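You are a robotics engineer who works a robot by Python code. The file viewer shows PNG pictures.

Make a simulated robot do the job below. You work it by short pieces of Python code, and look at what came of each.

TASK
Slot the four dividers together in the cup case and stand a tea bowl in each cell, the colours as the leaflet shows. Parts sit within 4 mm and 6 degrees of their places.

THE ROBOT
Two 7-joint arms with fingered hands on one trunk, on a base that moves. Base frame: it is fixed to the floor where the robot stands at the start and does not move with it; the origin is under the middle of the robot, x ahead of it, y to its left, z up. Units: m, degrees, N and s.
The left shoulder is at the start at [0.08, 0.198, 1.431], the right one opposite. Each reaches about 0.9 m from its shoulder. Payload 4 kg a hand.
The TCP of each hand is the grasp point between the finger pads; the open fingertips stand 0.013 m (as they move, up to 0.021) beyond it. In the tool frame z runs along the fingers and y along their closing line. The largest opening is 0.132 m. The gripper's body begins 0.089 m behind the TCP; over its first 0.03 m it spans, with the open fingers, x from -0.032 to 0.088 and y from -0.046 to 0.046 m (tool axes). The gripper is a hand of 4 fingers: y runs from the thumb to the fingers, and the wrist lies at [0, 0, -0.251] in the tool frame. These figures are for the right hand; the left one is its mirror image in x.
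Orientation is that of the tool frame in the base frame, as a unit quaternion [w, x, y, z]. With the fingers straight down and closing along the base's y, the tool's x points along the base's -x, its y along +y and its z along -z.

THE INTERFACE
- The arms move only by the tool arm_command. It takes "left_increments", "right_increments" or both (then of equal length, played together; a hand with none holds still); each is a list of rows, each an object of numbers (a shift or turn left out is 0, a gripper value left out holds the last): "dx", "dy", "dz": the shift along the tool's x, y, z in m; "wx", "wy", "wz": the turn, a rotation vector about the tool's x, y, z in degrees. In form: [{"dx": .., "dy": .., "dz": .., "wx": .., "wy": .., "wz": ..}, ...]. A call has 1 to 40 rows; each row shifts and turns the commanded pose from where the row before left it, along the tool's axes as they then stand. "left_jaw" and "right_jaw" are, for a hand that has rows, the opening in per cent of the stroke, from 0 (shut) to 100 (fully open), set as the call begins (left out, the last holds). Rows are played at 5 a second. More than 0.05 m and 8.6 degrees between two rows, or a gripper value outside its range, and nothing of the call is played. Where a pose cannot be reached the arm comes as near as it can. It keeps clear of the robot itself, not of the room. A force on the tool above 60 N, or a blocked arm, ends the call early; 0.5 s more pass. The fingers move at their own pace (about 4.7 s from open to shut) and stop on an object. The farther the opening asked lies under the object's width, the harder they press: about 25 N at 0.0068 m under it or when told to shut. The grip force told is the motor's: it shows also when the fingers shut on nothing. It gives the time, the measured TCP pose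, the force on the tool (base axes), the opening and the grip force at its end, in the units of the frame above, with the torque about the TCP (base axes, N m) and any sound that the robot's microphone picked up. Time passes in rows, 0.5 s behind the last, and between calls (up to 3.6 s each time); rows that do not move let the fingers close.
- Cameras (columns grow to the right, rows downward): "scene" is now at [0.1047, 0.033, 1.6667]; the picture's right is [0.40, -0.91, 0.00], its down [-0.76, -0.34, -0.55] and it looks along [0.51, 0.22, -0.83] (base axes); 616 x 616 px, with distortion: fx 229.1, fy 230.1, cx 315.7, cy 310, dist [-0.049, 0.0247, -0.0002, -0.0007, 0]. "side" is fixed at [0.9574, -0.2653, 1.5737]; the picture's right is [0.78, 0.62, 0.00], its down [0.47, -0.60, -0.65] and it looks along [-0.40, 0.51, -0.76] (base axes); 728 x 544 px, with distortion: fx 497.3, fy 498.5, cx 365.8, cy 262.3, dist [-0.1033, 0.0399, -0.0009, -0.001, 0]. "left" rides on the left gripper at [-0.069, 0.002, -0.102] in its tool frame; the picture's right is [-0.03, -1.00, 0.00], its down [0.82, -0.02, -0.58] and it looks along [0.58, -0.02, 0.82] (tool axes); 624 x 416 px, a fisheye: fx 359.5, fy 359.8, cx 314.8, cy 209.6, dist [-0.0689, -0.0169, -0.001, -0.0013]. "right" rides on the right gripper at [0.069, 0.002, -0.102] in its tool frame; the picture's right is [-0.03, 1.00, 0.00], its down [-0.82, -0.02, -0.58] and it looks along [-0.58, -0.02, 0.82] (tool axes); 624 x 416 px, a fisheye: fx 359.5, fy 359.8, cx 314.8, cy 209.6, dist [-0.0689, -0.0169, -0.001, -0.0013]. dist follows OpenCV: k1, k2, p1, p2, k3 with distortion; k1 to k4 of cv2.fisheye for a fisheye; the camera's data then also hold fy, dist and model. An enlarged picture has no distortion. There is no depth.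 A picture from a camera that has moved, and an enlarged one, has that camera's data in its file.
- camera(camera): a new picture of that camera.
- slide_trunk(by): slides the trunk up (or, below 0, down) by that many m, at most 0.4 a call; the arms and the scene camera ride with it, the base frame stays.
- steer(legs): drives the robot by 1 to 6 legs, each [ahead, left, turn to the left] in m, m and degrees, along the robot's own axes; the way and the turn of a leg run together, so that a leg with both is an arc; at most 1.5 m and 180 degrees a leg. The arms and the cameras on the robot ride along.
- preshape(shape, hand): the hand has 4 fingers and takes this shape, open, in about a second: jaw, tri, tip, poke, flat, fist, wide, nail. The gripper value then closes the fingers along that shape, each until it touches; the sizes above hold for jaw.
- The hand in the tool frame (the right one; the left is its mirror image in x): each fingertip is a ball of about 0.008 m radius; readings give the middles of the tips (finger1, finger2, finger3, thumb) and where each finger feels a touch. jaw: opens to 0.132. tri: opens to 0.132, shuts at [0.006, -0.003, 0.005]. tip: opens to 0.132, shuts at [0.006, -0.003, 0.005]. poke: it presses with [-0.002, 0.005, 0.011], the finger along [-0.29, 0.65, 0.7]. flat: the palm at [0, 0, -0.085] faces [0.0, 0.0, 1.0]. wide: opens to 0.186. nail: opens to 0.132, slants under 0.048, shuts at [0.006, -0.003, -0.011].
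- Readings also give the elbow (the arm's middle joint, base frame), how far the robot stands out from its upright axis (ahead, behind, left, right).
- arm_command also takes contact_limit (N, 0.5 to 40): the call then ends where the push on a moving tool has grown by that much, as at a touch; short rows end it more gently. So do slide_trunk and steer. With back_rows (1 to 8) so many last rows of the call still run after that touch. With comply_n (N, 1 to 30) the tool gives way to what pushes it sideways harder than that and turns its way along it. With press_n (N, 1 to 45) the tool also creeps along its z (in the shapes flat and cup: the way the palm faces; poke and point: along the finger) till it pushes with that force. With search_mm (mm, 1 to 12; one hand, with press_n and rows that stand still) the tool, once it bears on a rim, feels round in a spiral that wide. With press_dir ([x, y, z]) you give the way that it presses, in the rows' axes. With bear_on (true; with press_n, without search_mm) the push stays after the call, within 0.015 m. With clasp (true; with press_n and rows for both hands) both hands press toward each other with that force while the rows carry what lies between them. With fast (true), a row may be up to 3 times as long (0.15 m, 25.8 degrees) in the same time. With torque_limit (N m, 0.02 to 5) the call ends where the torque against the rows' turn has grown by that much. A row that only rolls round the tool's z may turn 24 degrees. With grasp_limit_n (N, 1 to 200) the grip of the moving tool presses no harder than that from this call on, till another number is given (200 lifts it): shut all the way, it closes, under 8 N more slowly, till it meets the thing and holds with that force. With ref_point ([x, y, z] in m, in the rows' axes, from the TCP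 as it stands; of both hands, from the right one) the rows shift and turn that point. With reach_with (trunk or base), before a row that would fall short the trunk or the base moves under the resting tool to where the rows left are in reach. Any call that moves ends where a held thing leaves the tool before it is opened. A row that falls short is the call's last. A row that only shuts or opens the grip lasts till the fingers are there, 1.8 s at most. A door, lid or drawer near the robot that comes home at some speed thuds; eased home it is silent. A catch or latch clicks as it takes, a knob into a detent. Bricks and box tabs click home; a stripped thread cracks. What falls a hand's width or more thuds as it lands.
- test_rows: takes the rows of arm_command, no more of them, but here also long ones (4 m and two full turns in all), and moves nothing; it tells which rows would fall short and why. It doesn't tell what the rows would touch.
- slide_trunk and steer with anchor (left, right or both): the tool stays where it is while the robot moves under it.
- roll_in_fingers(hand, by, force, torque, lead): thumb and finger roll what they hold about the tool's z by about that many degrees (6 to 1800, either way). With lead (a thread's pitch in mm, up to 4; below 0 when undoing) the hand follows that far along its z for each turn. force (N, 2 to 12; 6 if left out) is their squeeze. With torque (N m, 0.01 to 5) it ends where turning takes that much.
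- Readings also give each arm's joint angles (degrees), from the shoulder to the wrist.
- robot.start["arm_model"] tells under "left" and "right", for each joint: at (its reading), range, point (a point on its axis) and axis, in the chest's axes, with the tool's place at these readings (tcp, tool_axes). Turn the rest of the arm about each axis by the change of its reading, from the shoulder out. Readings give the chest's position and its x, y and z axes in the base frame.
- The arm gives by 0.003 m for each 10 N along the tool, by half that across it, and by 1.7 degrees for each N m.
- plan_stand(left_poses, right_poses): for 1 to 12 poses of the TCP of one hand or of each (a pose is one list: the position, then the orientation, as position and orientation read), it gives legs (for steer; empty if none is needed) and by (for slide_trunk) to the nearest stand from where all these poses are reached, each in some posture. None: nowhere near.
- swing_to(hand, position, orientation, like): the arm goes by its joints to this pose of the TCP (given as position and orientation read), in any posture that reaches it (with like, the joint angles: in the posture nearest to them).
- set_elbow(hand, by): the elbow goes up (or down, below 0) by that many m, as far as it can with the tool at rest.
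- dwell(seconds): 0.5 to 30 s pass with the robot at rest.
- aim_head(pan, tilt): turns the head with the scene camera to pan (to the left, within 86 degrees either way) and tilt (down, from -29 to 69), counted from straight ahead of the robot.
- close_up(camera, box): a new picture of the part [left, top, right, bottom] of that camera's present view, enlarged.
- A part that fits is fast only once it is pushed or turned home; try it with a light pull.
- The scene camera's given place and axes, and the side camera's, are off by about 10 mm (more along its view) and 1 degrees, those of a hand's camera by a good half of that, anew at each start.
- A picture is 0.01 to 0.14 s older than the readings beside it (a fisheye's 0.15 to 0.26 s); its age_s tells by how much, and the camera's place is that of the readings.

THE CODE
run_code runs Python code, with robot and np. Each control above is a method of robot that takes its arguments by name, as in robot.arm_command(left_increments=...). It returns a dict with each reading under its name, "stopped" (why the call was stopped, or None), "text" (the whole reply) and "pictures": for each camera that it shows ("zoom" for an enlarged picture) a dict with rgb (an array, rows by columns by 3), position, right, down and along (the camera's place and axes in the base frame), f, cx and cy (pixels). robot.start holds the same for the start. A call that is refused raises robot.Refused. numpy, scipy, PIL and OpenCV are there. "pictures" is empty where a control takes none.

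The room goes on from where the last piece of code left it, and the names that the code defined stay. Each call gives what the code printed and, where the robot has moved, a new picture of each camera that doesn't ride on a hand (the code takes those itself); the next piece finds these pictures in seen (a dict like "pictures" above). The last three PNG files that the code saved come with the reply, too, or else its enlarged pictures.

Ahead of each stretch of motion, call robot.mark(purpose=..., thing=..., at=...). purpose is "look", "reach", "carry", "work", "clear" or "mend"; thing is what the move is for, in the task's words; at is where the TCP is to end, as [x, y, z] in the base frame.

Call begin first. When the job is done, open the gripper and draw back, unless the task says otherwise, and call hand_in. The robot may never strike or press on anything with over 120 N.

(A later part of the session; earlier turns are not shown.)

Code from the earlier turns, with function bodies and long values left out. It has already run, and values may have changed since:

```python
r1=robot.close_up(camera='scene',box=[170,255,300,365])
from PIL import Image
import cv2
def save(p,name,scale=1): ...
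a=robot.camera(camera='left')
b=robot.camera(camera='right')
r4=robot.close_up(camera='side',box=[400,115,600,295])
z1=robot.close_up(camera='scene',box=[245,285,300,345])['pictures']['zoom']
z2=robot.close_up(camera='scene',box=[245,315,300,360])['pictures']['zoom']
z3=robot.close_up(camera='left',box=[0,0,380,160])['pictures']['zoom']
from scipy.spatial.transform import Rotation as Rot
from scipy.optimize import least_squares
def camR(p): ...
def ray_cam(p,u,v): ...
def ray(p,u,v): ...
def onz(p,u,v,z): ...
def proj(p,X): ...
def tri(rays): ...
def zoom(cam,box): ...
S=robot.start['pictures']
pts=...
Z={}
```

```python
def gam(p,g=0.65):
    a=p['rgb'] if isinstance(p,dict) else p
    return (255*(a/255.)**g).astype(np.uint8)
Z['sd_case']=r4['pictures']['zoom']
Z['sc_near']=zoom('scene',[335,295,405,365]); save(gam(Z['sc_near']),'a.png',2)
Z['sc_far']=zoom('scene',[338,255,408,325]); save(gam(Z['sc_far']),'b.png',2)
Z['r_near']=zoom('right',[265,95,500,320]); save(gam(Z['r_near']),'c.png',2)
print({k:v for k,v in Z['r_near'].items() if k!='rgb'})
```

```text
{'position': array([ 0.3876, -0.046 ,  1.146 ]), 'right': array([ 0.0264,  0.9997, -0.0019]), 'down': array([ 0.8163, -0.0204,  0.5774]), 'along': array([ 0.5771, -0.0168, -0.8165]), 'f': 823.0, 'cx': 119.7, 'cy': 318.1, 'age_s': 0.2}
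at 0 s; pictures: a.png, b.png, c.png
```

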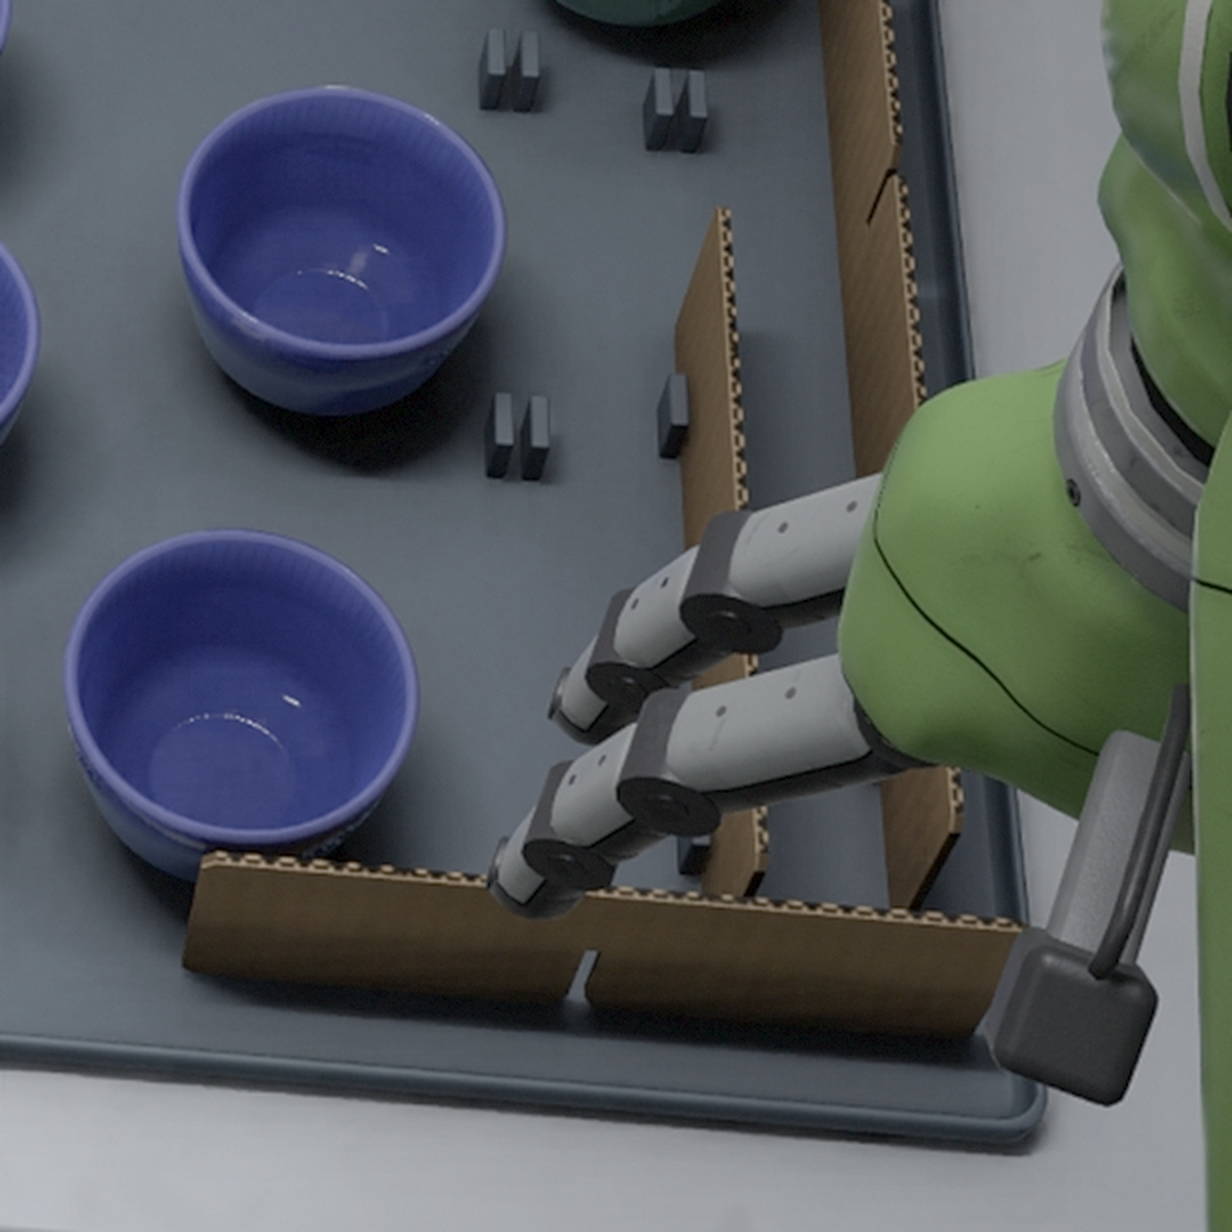

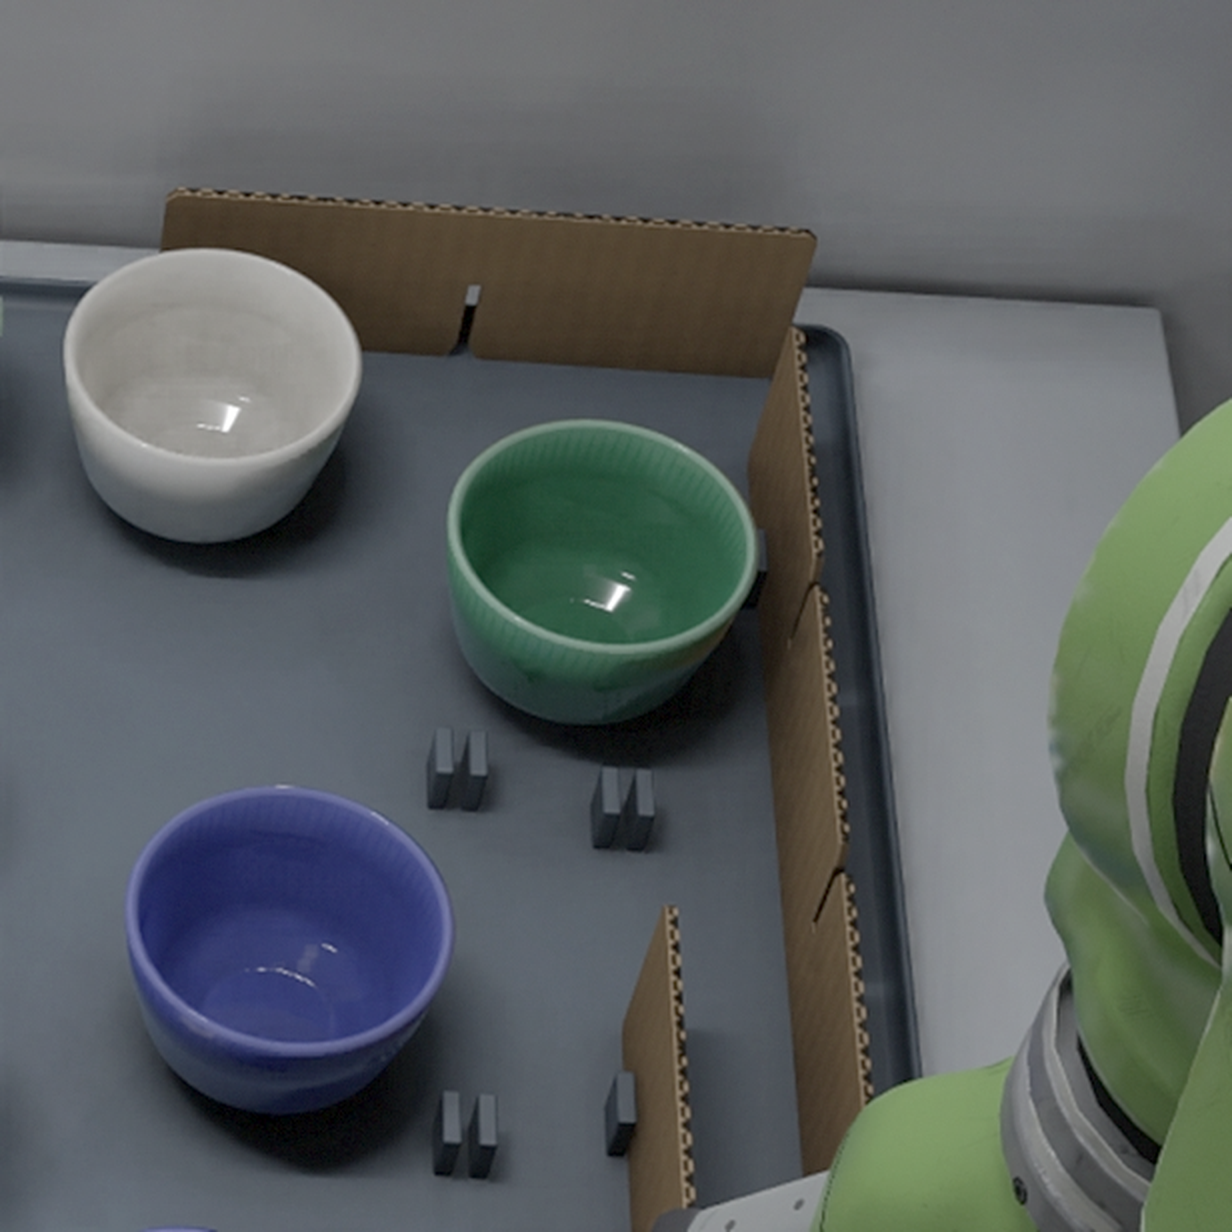

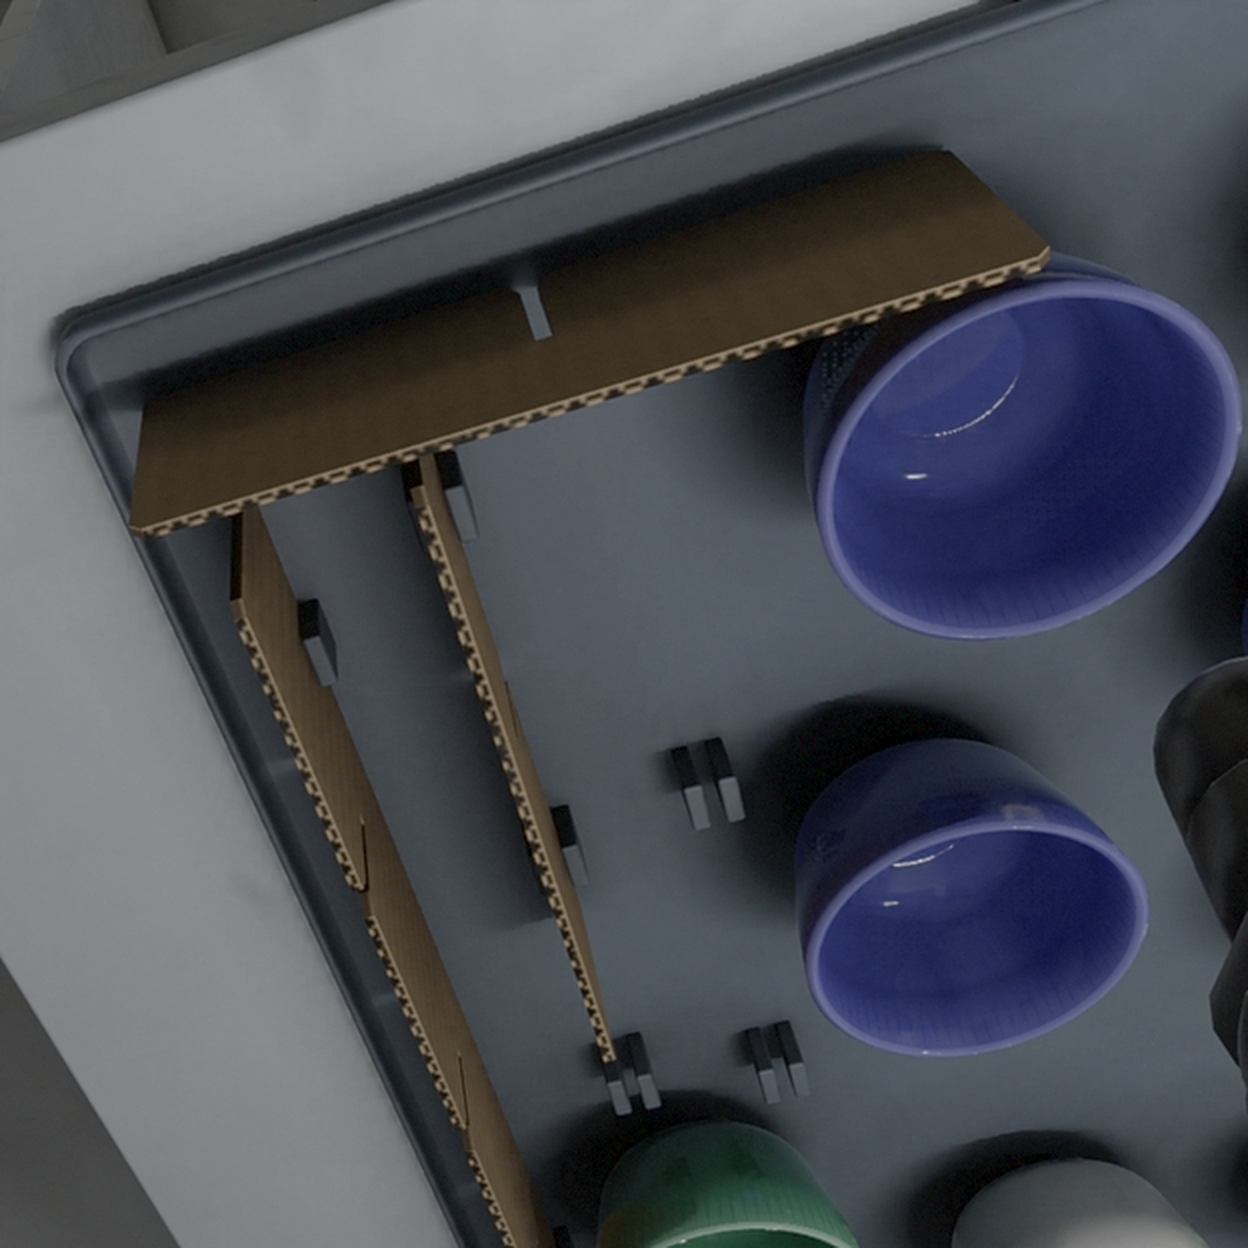

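```python
Z['sd_rh']=zoom('side',[110,170,270,295]); save(gam(Z['sd_rh']),'a.png',2)
Z['sd_lh']=zoom('side',[255,30,390,135]); save(gam(Z['sd_lh']),'b.png',2)
Z['r_far']=zoom('right',[320,270,500,395]); save(gam(Z['r_far']),'c.png',2)
def quatR(q): return Rot.from_quat([q[1],q[2],q[3],q[0]]).as_matrix()
def tips_w(st,h): return np.array(st[h+'_position'])+np.array(st[h+'_fingertips'])@quatR(st[h+'_orientation']).T
st0=robot.start
print(proj(Z['sd_rh'],tips_w(st0,'right'))*2)
print(proj(Z['sd_lh'],tips_w(st0,'left'))*2)
print(proj(Z['sc_near'],tips_w(st0,'right'))*2)
print(proj(z2,tips_w(st0,'left'))*1.5)
print(proj(S['right'],tips_w(st0,'right'))*1.5)
```

```text
[[ 998.029   404.0202]
 [1140.1122  487.4376]
 [ 438.9595 1007.703 ]
 [ 303.0188  895.5812]]
[[1003.694   673.0512]
 [ 867.5437  625.2438]
 [ 358.2419  945.7882]
 [ 499.7769 1014.8983]]
[[ 472.9617  821.4741]
 [ 526.593   647.8403]
 [1371.4197  964.3056]
 [1332.0927 1147.3441]]
[[ -80.8896   66.7072]
 [-182.8648  218.3233]
 [ 492.5581  499.8611]
 [ 587.222   338.4239]]
[[769.8171 222.1974]
 [743.3258 338.5779]
 [217.3309 347.762 ]
 [179.9664 237.127 ]]
at 0 s; pictures: a.png, b.png, c.png
```

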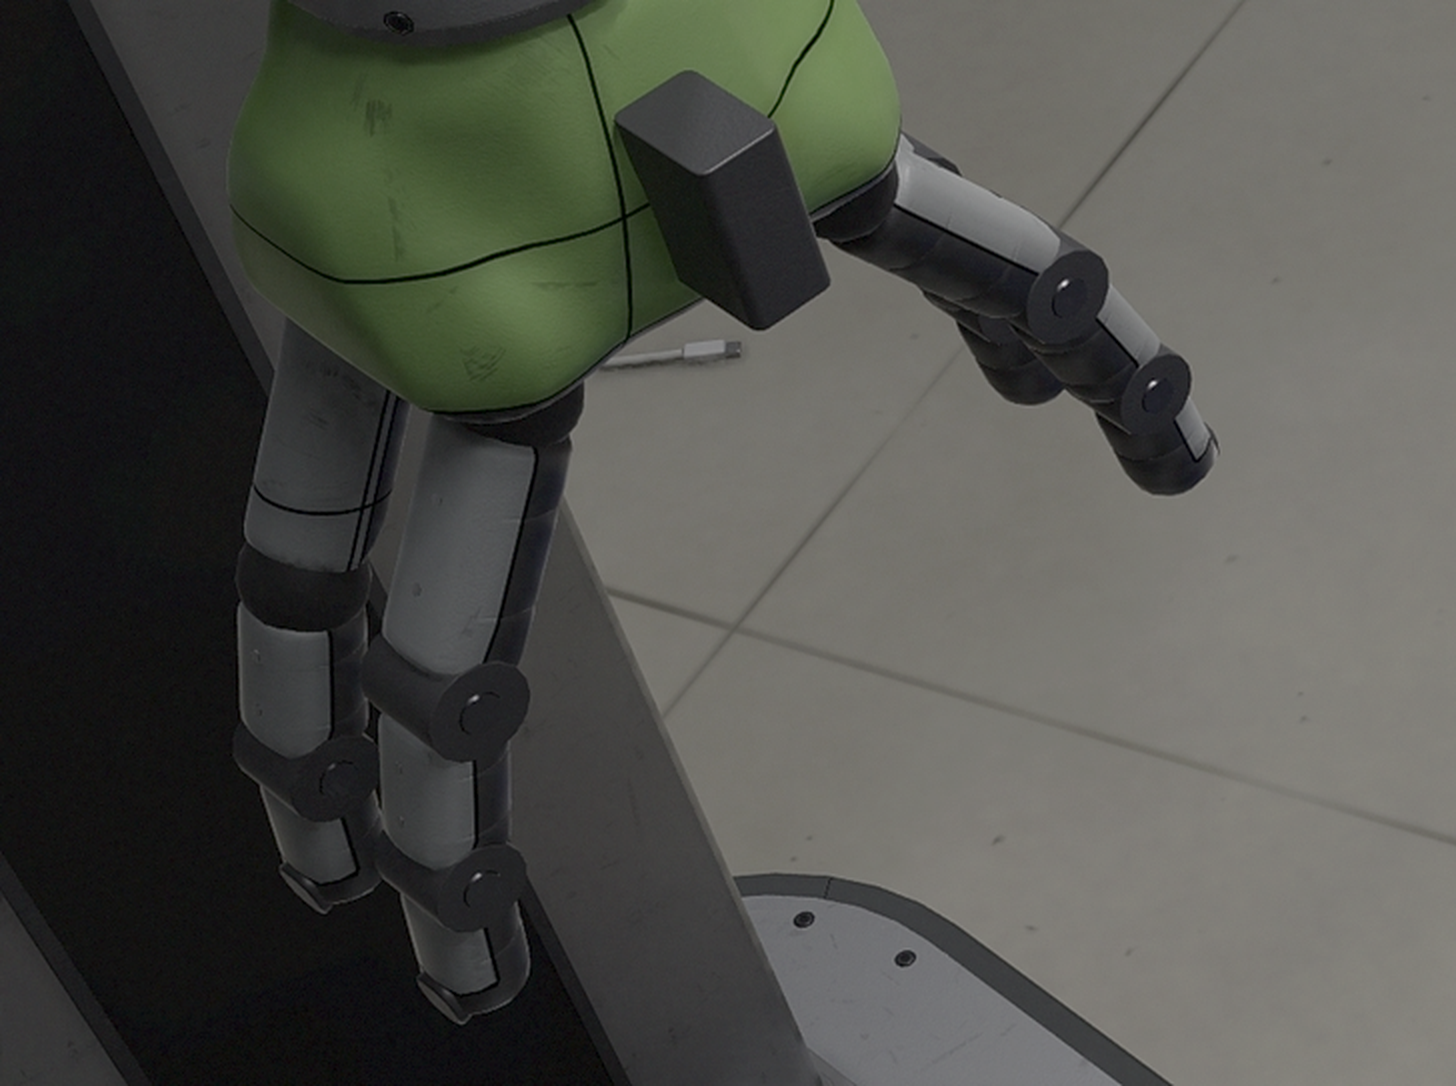

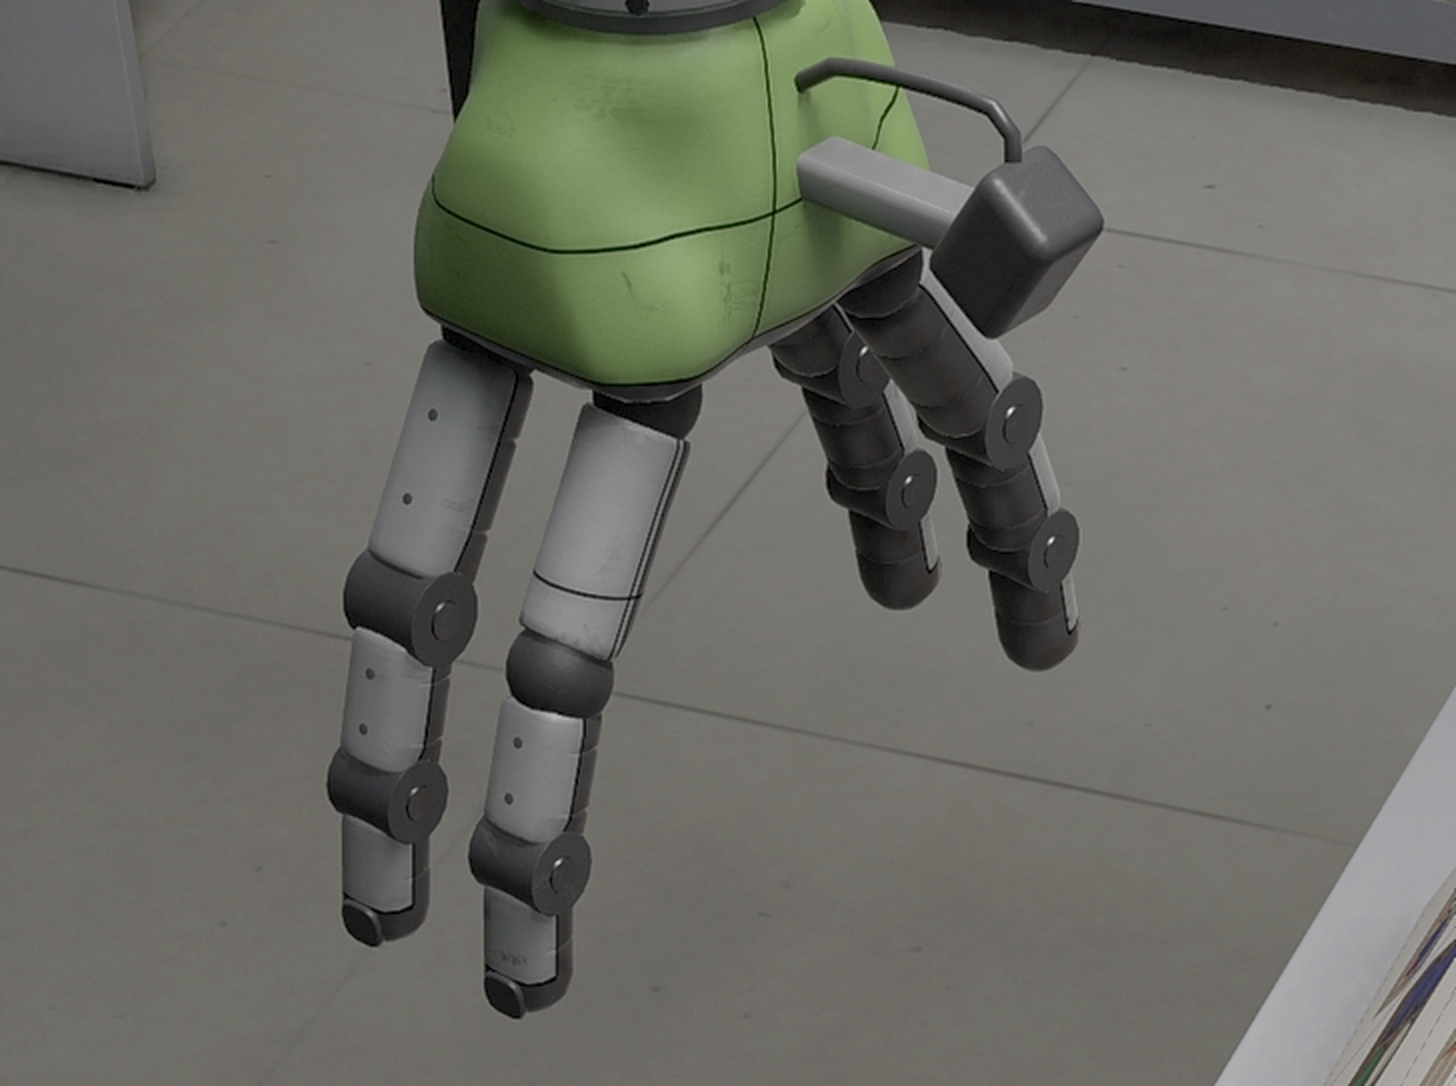

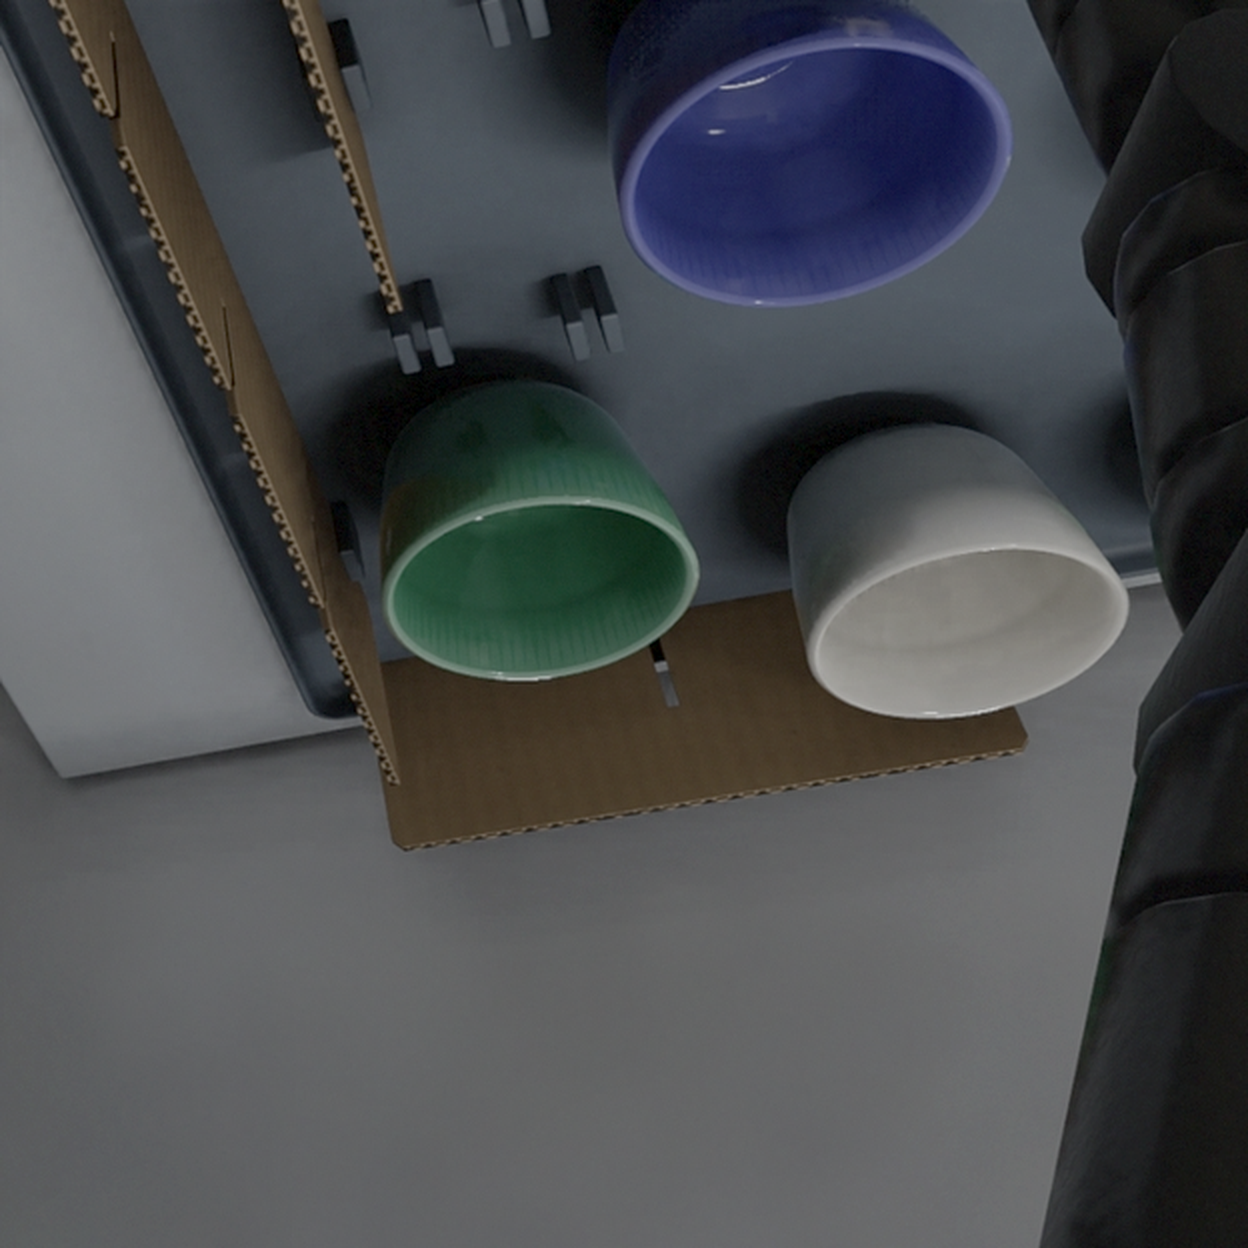

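```python
Z['r_tipsP']=zoom('right',[480,115,600,255]); save(gam(Z['r_tipsP'],.5),'a.png',1.5)
Z['r_tipsM']=zoom('right',[70,120,190,260]); save(gam(Z['r_tipsM'],.5),'b.png',1.5)
Z['r_leaf']=zoom('right',[540,40,623,240]); save(gam(Z['r_leaf']),'c.png',1.5)
print(proj(Z['r_tipsP'],tips_w(st0,'right'))*1.5)
print(proj(Z['r_tipsM'],tips_w(st0,'right'))*1.5)
print({k:v for k,v in Z['r_tipsP'].items() if k!='rgb'})
```

```text
[[  190.9432   339.773 ]
 [   79.7103   682.9601]
 [-1413.0431   707.8887]
 [-1555.4611   386.5621]]
[[2732.4341  244.0514]
 [2588.5136  688.0899]
 [ 657.0888  720.3442]
 [ 472.8187  304.5902]]
{'position': array([ 0.3876, -0.046 ,  1.146 ]), 'right': array([ 0.0264,  0.9997, -0.0019]), 'down': array([ 0.8163, -0.0204,  0.5774]), 'along': array([ 0.5771, -0.0168, -0.8165]), 'f': 916.4, 'cx': -463.2, 'cy': 409.3, 'age_s': 0.2}
at 0 s; pictures: a.png, b.png, c.png
```

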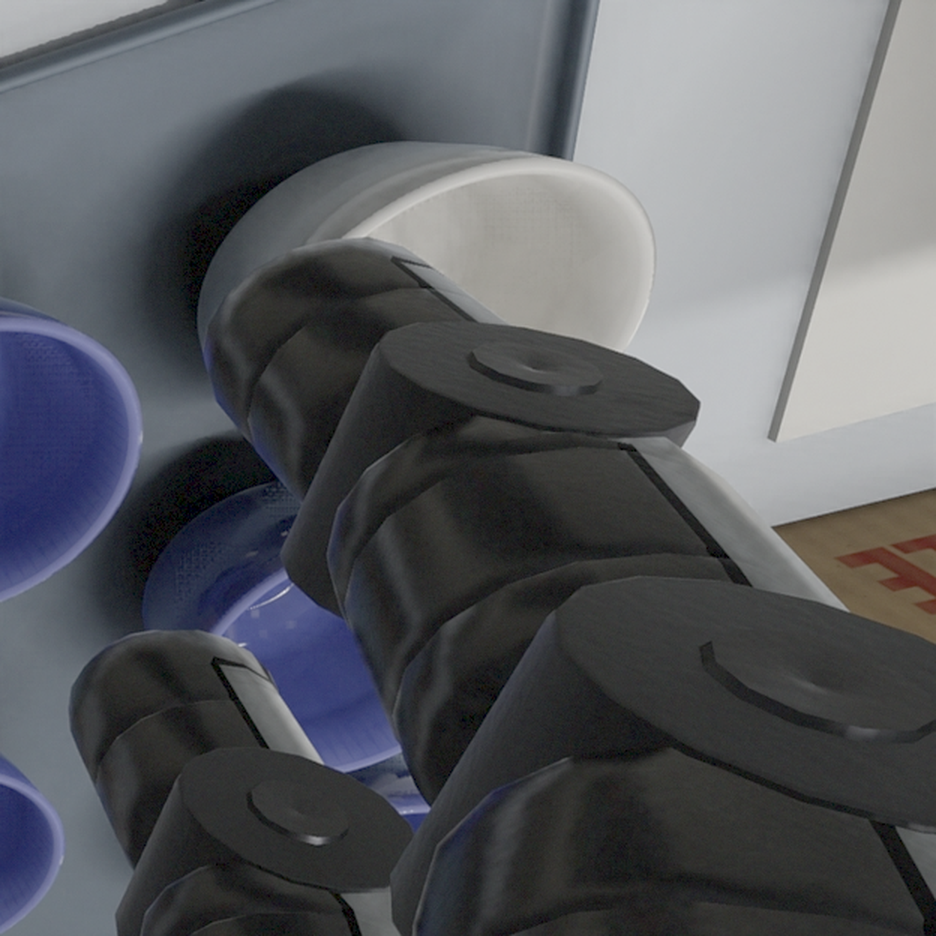

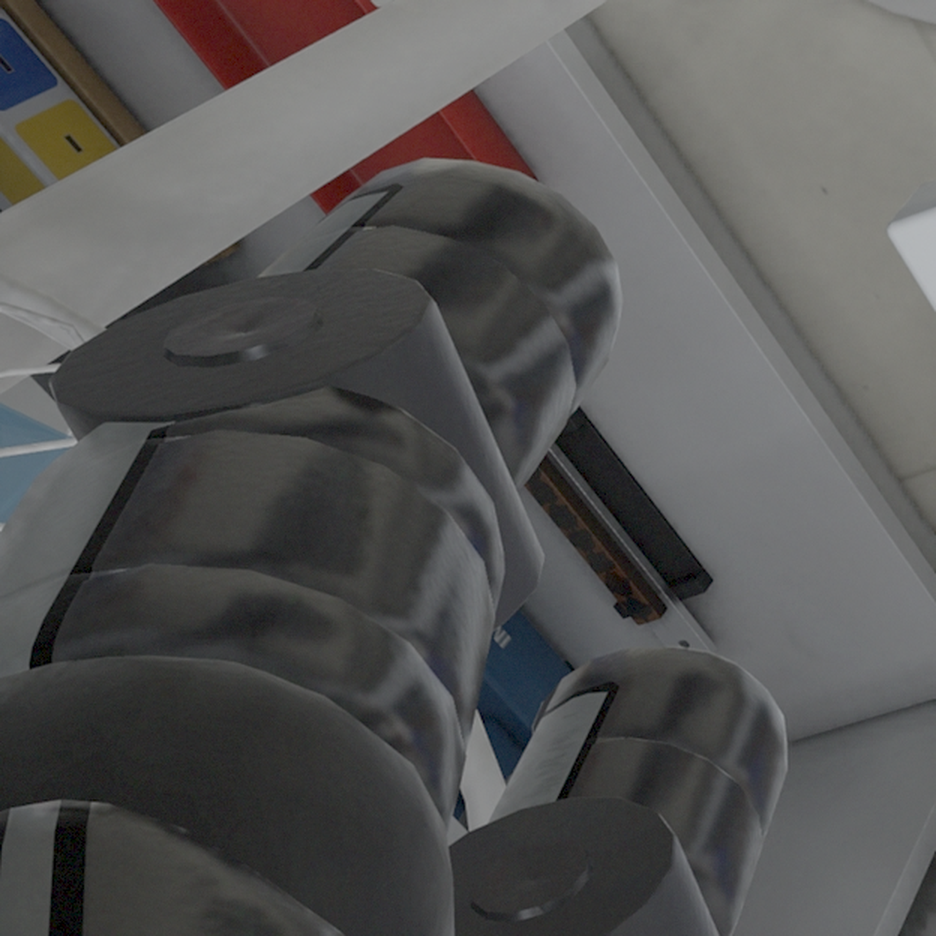

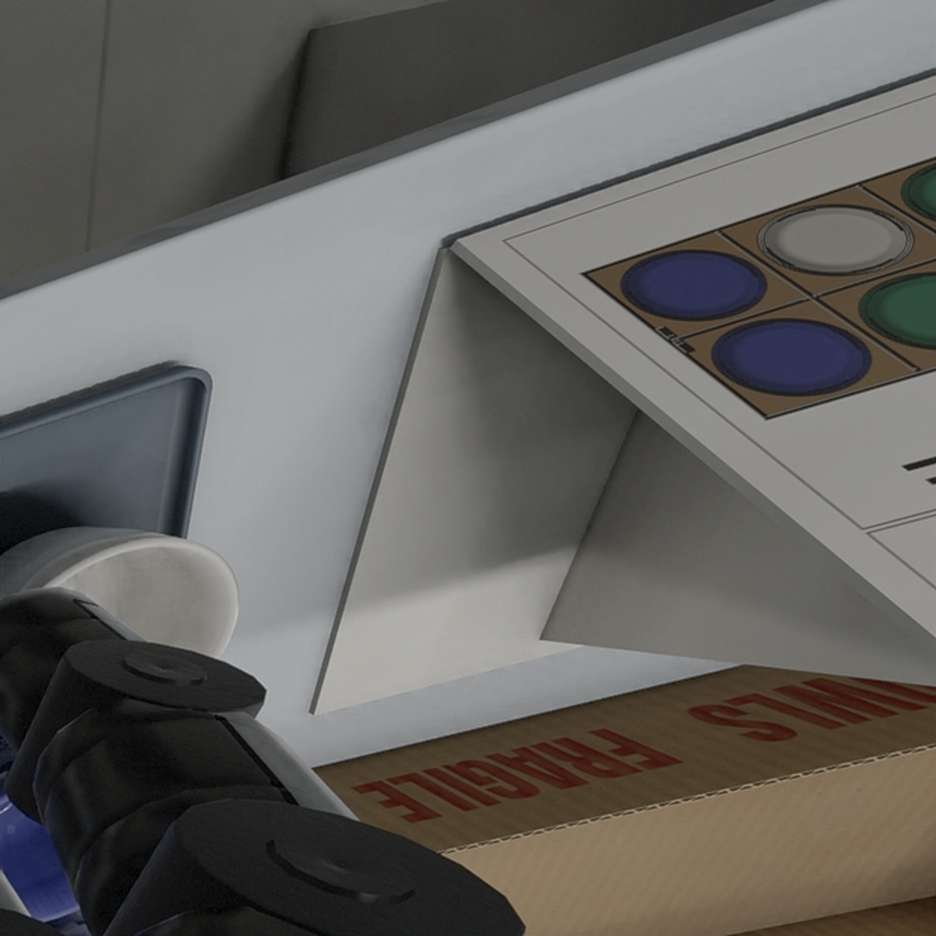

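```python
OBS=[]  # (cam, pic, name, u, v, sigma_px)
def addobs(cam,pic,s,d,sig=2.0):
    for n,(u,v) in d.items(): OBS.append((cam,{k:x for k,x in pic.items() if k!='rgb'},n,(u+.5)/s-.5,(v+.5)/s-.5,sig))
addobs('side',Z['sd_div'],2,dict(A_tl=(597,38),A_tr=(237,668),B_tn=(412,470),B_tf=(1186,724),L_tn=(374,662),C1l=(1083,574),C1r=(1069,605)))
addobs('side',Z['sd_div2'],2,dict(L_tf=(950,735),B_tf=(132,266),C1l=(43,135),C1r=(32,163),C2l=(484,278),C3l=(397,420),C3r=(387,452),C_tl=(1234,128),C_tr=(1118,828),C_s=(1141,499)))
addobs('scene',Z['sc_near'],2,dict(A_tl=(215,857),A_bl=(183,966),A_br=(973,1036),A_s=(592,951),B_tf=(724,210),B_tn=(762,865),L_tn=(955,825),C1l=(503,420),C1r=(538,423),C2l=(496,53),C2r=(529,56),C3l=(663,92),C3r=(697,95)))
addobs('scene',Z['sc_far'],2,dict(C_tl=(178,190),C_tr=(808,232),C_s=(474,286),L_tf=(798,330),T_fr=(1159,310),B_tf=(672,907)))
addobs('right',Z['r_near'],2,dict(A_tl=(1040,264),A_tr=(146,531),A_bl=(948,151),A_br=(145,404),A_s=(543,338),L_tn=(240,617),B_tn=(421,503),B_tf=(609,1058),C1l=(732,800),C1r=(697,807),C2l=(798,1078),C2r=(768,1086),C3l=(650,1090),C3r=(620,1098)),1.2)
addobs('right',Z['r_far'],2,dict(C_tl=(1022,750),C_tr=(405,849),C_s=(673,706),L_tf=(395,782),T_fr=(63,777)),1.2)
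addobs('right',Z['r_leaf'],1.5,dict(F_base=(314,712),F_pnr=(583,273),F_br=(457,240),F_foot=(541,638)),1.5)
addobs('right',Z['r_tipsM'],1.5,dict(T_nr=(889,230)),2)
addobs('side',S['side'],1,dict(T_nr=(195.5,431),F_tl=(456.5,36.5)),1)
addobs('scene',r1['pictures']['zoom'],1,dict(F_tl=(47,162)),1.5)
addobs('scene',Z['sc_case'],2,dict(K_tnr=(908,777),K_tfr=(996,267),K_bnr=(920,910),F_base=(764,996),F_tr=(630,509)))
addobs('side',Z['sd_case'],1.5,dict(K_tnr=(218,557),K_tfr=(651,672),K_tfl=(765,156),K_tnl=(411,83),K_bnr=(205,650),K_bfr=(614,762),F_base=(159,569),F_foot=(185,451),F_tr=(106,103)),1.2)
addobs('scene',z2,1.5,dict(F_pnr=(684,630),F_br=(750,732)))
TIPS=[]
def addtips(cam,pic,s,st,h,d,sig=4):
    for i,(u,v) in d.items(): TIPS.append((cam,{k:x for k,x in pic.items() if k!='rgb'},np.array(st[h+'_position']),quatR(st[h+'_orientation']),np.array(st[h+'_fingertips'][i]),(u+.5)/s-.5,(v+.5)/s-.5,sig))
addtips('side',Z['sd_rh'],2,st0,'right',{0:(1024,362),1:(1166,448),2:(476,968),3:(333,857)})
addtips('side',Z['sd_lh'],2,st0,'left',{0:(1038,630),1:(898,570),2:(388,900),3:(530,972)})
addtips('scene',Z['sc_near'],2,st0,'right',{0:(541,872),1:(596,697)})
addtips('scene',z2,1.5,st0,'left',{2:(578,567),3:(675,406)})
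addtips('right',Z['r_tipsP'],1.5,st0,'right',{0:(330,352),1:(170,718)},10)
addtips('right',Z['r_tipsM'],1.5,st0,'right',{3:(468,298),2:(665,755)},10)
CAMS=['scene','side','right']
CORR={c:np.zeros(6) for c in CAMS+['left']}
def cc(cam,p,corr=None):
    c=(corr or CORR)[cam]; R=camR(p); q=dict(p)
    q['position']=np.array(p['position'])+R@c[:3]
    R2=R@Rot.from_rotvec(c[3:]).as_matrix()
    q['right'],q['down'],q['along']=R2.T; return q
SAMEZ=[['A_tl','A_tr','B_tn','B_tf','L_tn','L_tf','C_tl','C_tr'],['K_tnr','K_tfr','K_tfl','K_tnl'],['T_fr','T_nr','K_bnr','K_bfr'],['C1l','C1r','C2l','C2r','C3l','C3r'],['A_bl','A_br'],['A_s','C_s'],['F_tl','F_tr']]
def BA(extra=None,verbose=True):
    names=sorted({o[2] for o in OBS})
    X0=[]
    for n in names:
        rs=[ray(cc(o[0],o[1]),o[3],o[4]) for o in OBS if o[2]==n]
        if len({tuple(np.round(r[0],3)) for r in rs})>1: X0.append(tri(rs)[0])
        else: o,d=rs[0]; X0.append(o+d*(0.83-o[2])/d[2])
    nc=len(CAMS)
    x0=np.r_[np.concatenate([CORR[c] for c in CAMS]),0,0,np.ravel(X0)]
    def un(x): return {c:x[6*i:6*i+6] for i,c in enumerate(CAMS)},x[6*nc:6*nc+2],dict(zip(names,x[6*nc+2:].reshape(-1,3)))
    groups={}
    for o in OBS: groups.setdefault((o[0],o[1]['f'],o[1]['cx'],o[1]['cy'],tuple(o[1]['position'])),[]).append(o)
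    def res(x,show=False):
        C,t,P=un(x); r=[]
        for g in groups.values():
            e=(proj(cc(g[0][0],g[0][1],C),np.array([P[o[2]] for o in g]))-np.array([[o[3],o[4]] for o in g]))/np.array([[o[5]] for o in g])
            r+=list(e.ravel())
            if show:
                for o,ee in zip(g,e):
                    if np.abs(ee).max()>1.5: print('  big',o[0],o[2],ee*o[5])
        for cam,p,pos,R,tp,u,v,s in TIPS:
            w=pos+R@(tp+[0,np.sign(tp[1])*t[0],t[1]])
            e=(proj(cc(cam,p,C),w)[0]-[u,v])/s; r+=list(e)
            if show and np.abs(e).max()>1.5: print('  tip',cam,e*s)
        for c in CAMS:
            k=0.6 if c in('right','left') else 1
            r+=list(C[c][:3]/(k*np.array([.007,.007,.012])))+list(C[c][3:]/(k*np.radians(.8)))
        r+=list(t/.003)
        for g in SAMEZ:
            z=np.array([P[n][2] for n in g if n in P]); r+=list((z-z.mean())/.0004)
        r+=list((P['K_tnr']-P['K_bnr'])[:2]/.0005)+list((P['K_tfr']-P['K_bfr'])[:2]/.0005)
        r+=list((P['K_tnr']-P['K_tfr']-P['K_tnl']+P['K_tfl'])[:2]/.0007)
        a=P['K_tfr']-P['K_tnr'];b=P['K_tnl']-P['K_tnr'];r.append(a@b/np.linalg.norm(b)/.0007)
        if extra: r+=list(extra(C,P))
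        return np.array(r)
    s=least_squares(res,x0,loss='soft_l1',x_scale=0.01)
    C,t,P=un(s.x); res(s.x,True); CORR.update(C)
    sd=np.sqrt(np.diag(np.linalg.pinv(s.jac.T@s.jac))); sC,_,sP=un(sd)
    print('cost',s.cost,len(s.fun),'tip',t)
    for c in CAMS: print(c,C[c][:3]*1000,np.degrees(C[c][3:]),'+-',sC[c][:3]*1000,np.degrees(sC[c][3:]))
    if verbose:
        for n in names: print(n,P[n],sP[n]*1000)
    return P
P=BA()
def lenang(a,b): d=P[b]-P[a]; return round(np.linalg.norm(d),4),round(np.degrees(np.arctan2(d[1],d[0])),2),(P[a]+P[b])/2
for a,b in [('L_tn','L_tf'),('B_tn','B_tf'),('A_tr','A_tl'),('C_tr','C_tl'),('K_tnr','K_tfr'),('K_tnr','K_tnl'),('K_tnr','K_tfl'),('T_nr','T_fr'),('F_tr','F_tl')]: print(a,b,*lenang(a,b))
```

```text
big scene B_tn [-0.1478 -3.1417]
  big scene L_tn [ 0.8687 -3.0658]
cost 17.033181432706836 245 tip [ 0.0005 -0.0004]
scene [-2.4611 -3.6614 -9.1905] [ 0.6818 -0.8763  0.3703] +- [2.99   2.7597 3.1624] [0.1566 0.2175 0.1526]
side [ 1.3148  1.2671 -1.2011] [-0.4714 -0.464   0.1475] +- [3.595  2.9841 3.1124] [0.1689 0.2242 0.144 ]
right [-3.9974 -1.1376  7.2012] [ 0.2322 -0.2468 -0.3023] +- [0.8251 1.6259 2.3436] [0.125  0.1779 0.1425]
A_bl [0.5122 0.0965 0.7881] [1.4842 1.3885 4.2675]
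A_br [ 0.5694 -0.0802  0.7881] [2.1008 1.0374 4.3047]
A_s [0.5414 0.0082 0.8154] [1.0358 0.8681 3.1955]
A_tl [0.5148 0.0951 0.8439] [0.7813 0.8818 2.9128]
A_tr [ 0.5704 -0.0768  0.8438] [1.0303 0.8501 2.9077]
B_tf [0.7375 0.0378 0.8438] [1.3479 1.1492 2.9124]
B_tn [ 0.5646 -0.0193  0.8438] [0.9689 0.7939 2.9111]
C1l [0.6832 0.0718 0.8015] [1.2178 1.154  2.9855]
C1r [0.6858 0.0632 0.8015] [1.219  1.139  2.9838]
C2l [0.7967 0.1089 0.8014] [1.5898 1.4879 2.9954]
C2r [0.7996 0.1003 0.8015] [1.8269 1.5311 3.0029]
C3l [0.8014 0.0638 0.8015] [1.633  1.4228 2.994 ]
C3r [0.8045 0.055  0.8016] [1.6508 1.4044 2.9948]
C_s [0.955  0.1511 0.8154] [2.0778 1.9805 3.1505]
C_tl [0.9295 0.238  0.8439] [1.9124 2.0689 2.9307]
C_tr [0.985  0.0658 0.8438] [2.2732 1.8555 2.9333]
F_base [0.5868 0.3654 0.7829] [1.189  2.0599 3.32  ]
F_br [0.4052 0.3049 0.7864] [1.1131 1.626  3.4568]
F_foot [0.5512 0.4399 0.7843] [1.2857 2.7308 3.5354]
F_pnr [0.4139 0.3246 0.812 ] [1.1065 1.6356 3.3489]
F_tl [0.4163 0.7499 1.0441] [2.1179 3.2509 2.9669]
F_tr [0.5478 0.3532 1.0442] [1.0434 1.3939 2.9144]
K_bfr [0.8172 0.3968 0.7804] [1.5746 2.3453 3.1757]
K_bnr [0.6331 0.3379 0.7804] [1.1669 1.7823 3.1624]
K_tfl [0.7004 0.7638 0.8455] [1.9598 3.8675 3.0933]
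K_tfr [0.8174 0.3967 0.8455] [1.5409 2.3007 3.0688]
K_tnl [0.5162 0.705  0.8455] [1.8499 3.4838 3.0928]
K_tnr [0.6332 0.338  0.8455] [1.1454 1.7665 3.064 ]
L_tf [0.9467 0.0594 0.8438] [2.0855 1.7041 2.9299]
L_tn [ 0.5923 -0.0575  0.8438] [1.0887 0.8415 2.9094]
T_fr [ 1.0612 -0.0371  0.7803] [3.6512 2.0711 3.1774]
T_nr [ 0.5424 -0.2077  0.7803] [1.489  1.4308 3.1725]
L_tn L_tf 0.3732 18.26 [0.7695 0.0009 0.8438]
B_tn B_tf 0.1821 18.28 [0.6511 0.0093 0.8438]
A_tr A_tl 0.1806 107.91 [0.5426 0.0092 0.8439]
C_tr C_tl 0.1809 107.86 [0.9573 0.1519 0.8439]
K_tnr K_tfr 0.1934 17.69 [0.7253 0.3673 0.8455]
K_tnr K_tnl 0.3853 107.68 [0.5747 0.5215 0.8455]
K_tnr K_tfl 0.4311 81.03 [0.6668 0.5509 0.8455]
T_nr T_fr 0.5461 18.2 [ 0.8018 -0.1224  0.7803]
F_tr F_tl 0.418 108.33 [0.4821 0.5516 1.0441]
at 0 s; pictures: none, as the robot has not moved
```

```python
Z['sc_base']=zoom('scene',[230,330,470,530]); save(gam(Z['sc_base'],.55),'a.png',2)
Z['sd_base']=zoom('side',[0,130,330,544]); save(gam(Z['sd_base'],.55),'b.png',2)
Z['r_under']=zoom('right',[130,0,620,150]); save(gam(Z['r_under'],.55),'c.png',2)
```

```text
at 0 s; pictures: a.png, b.png, c.png
```

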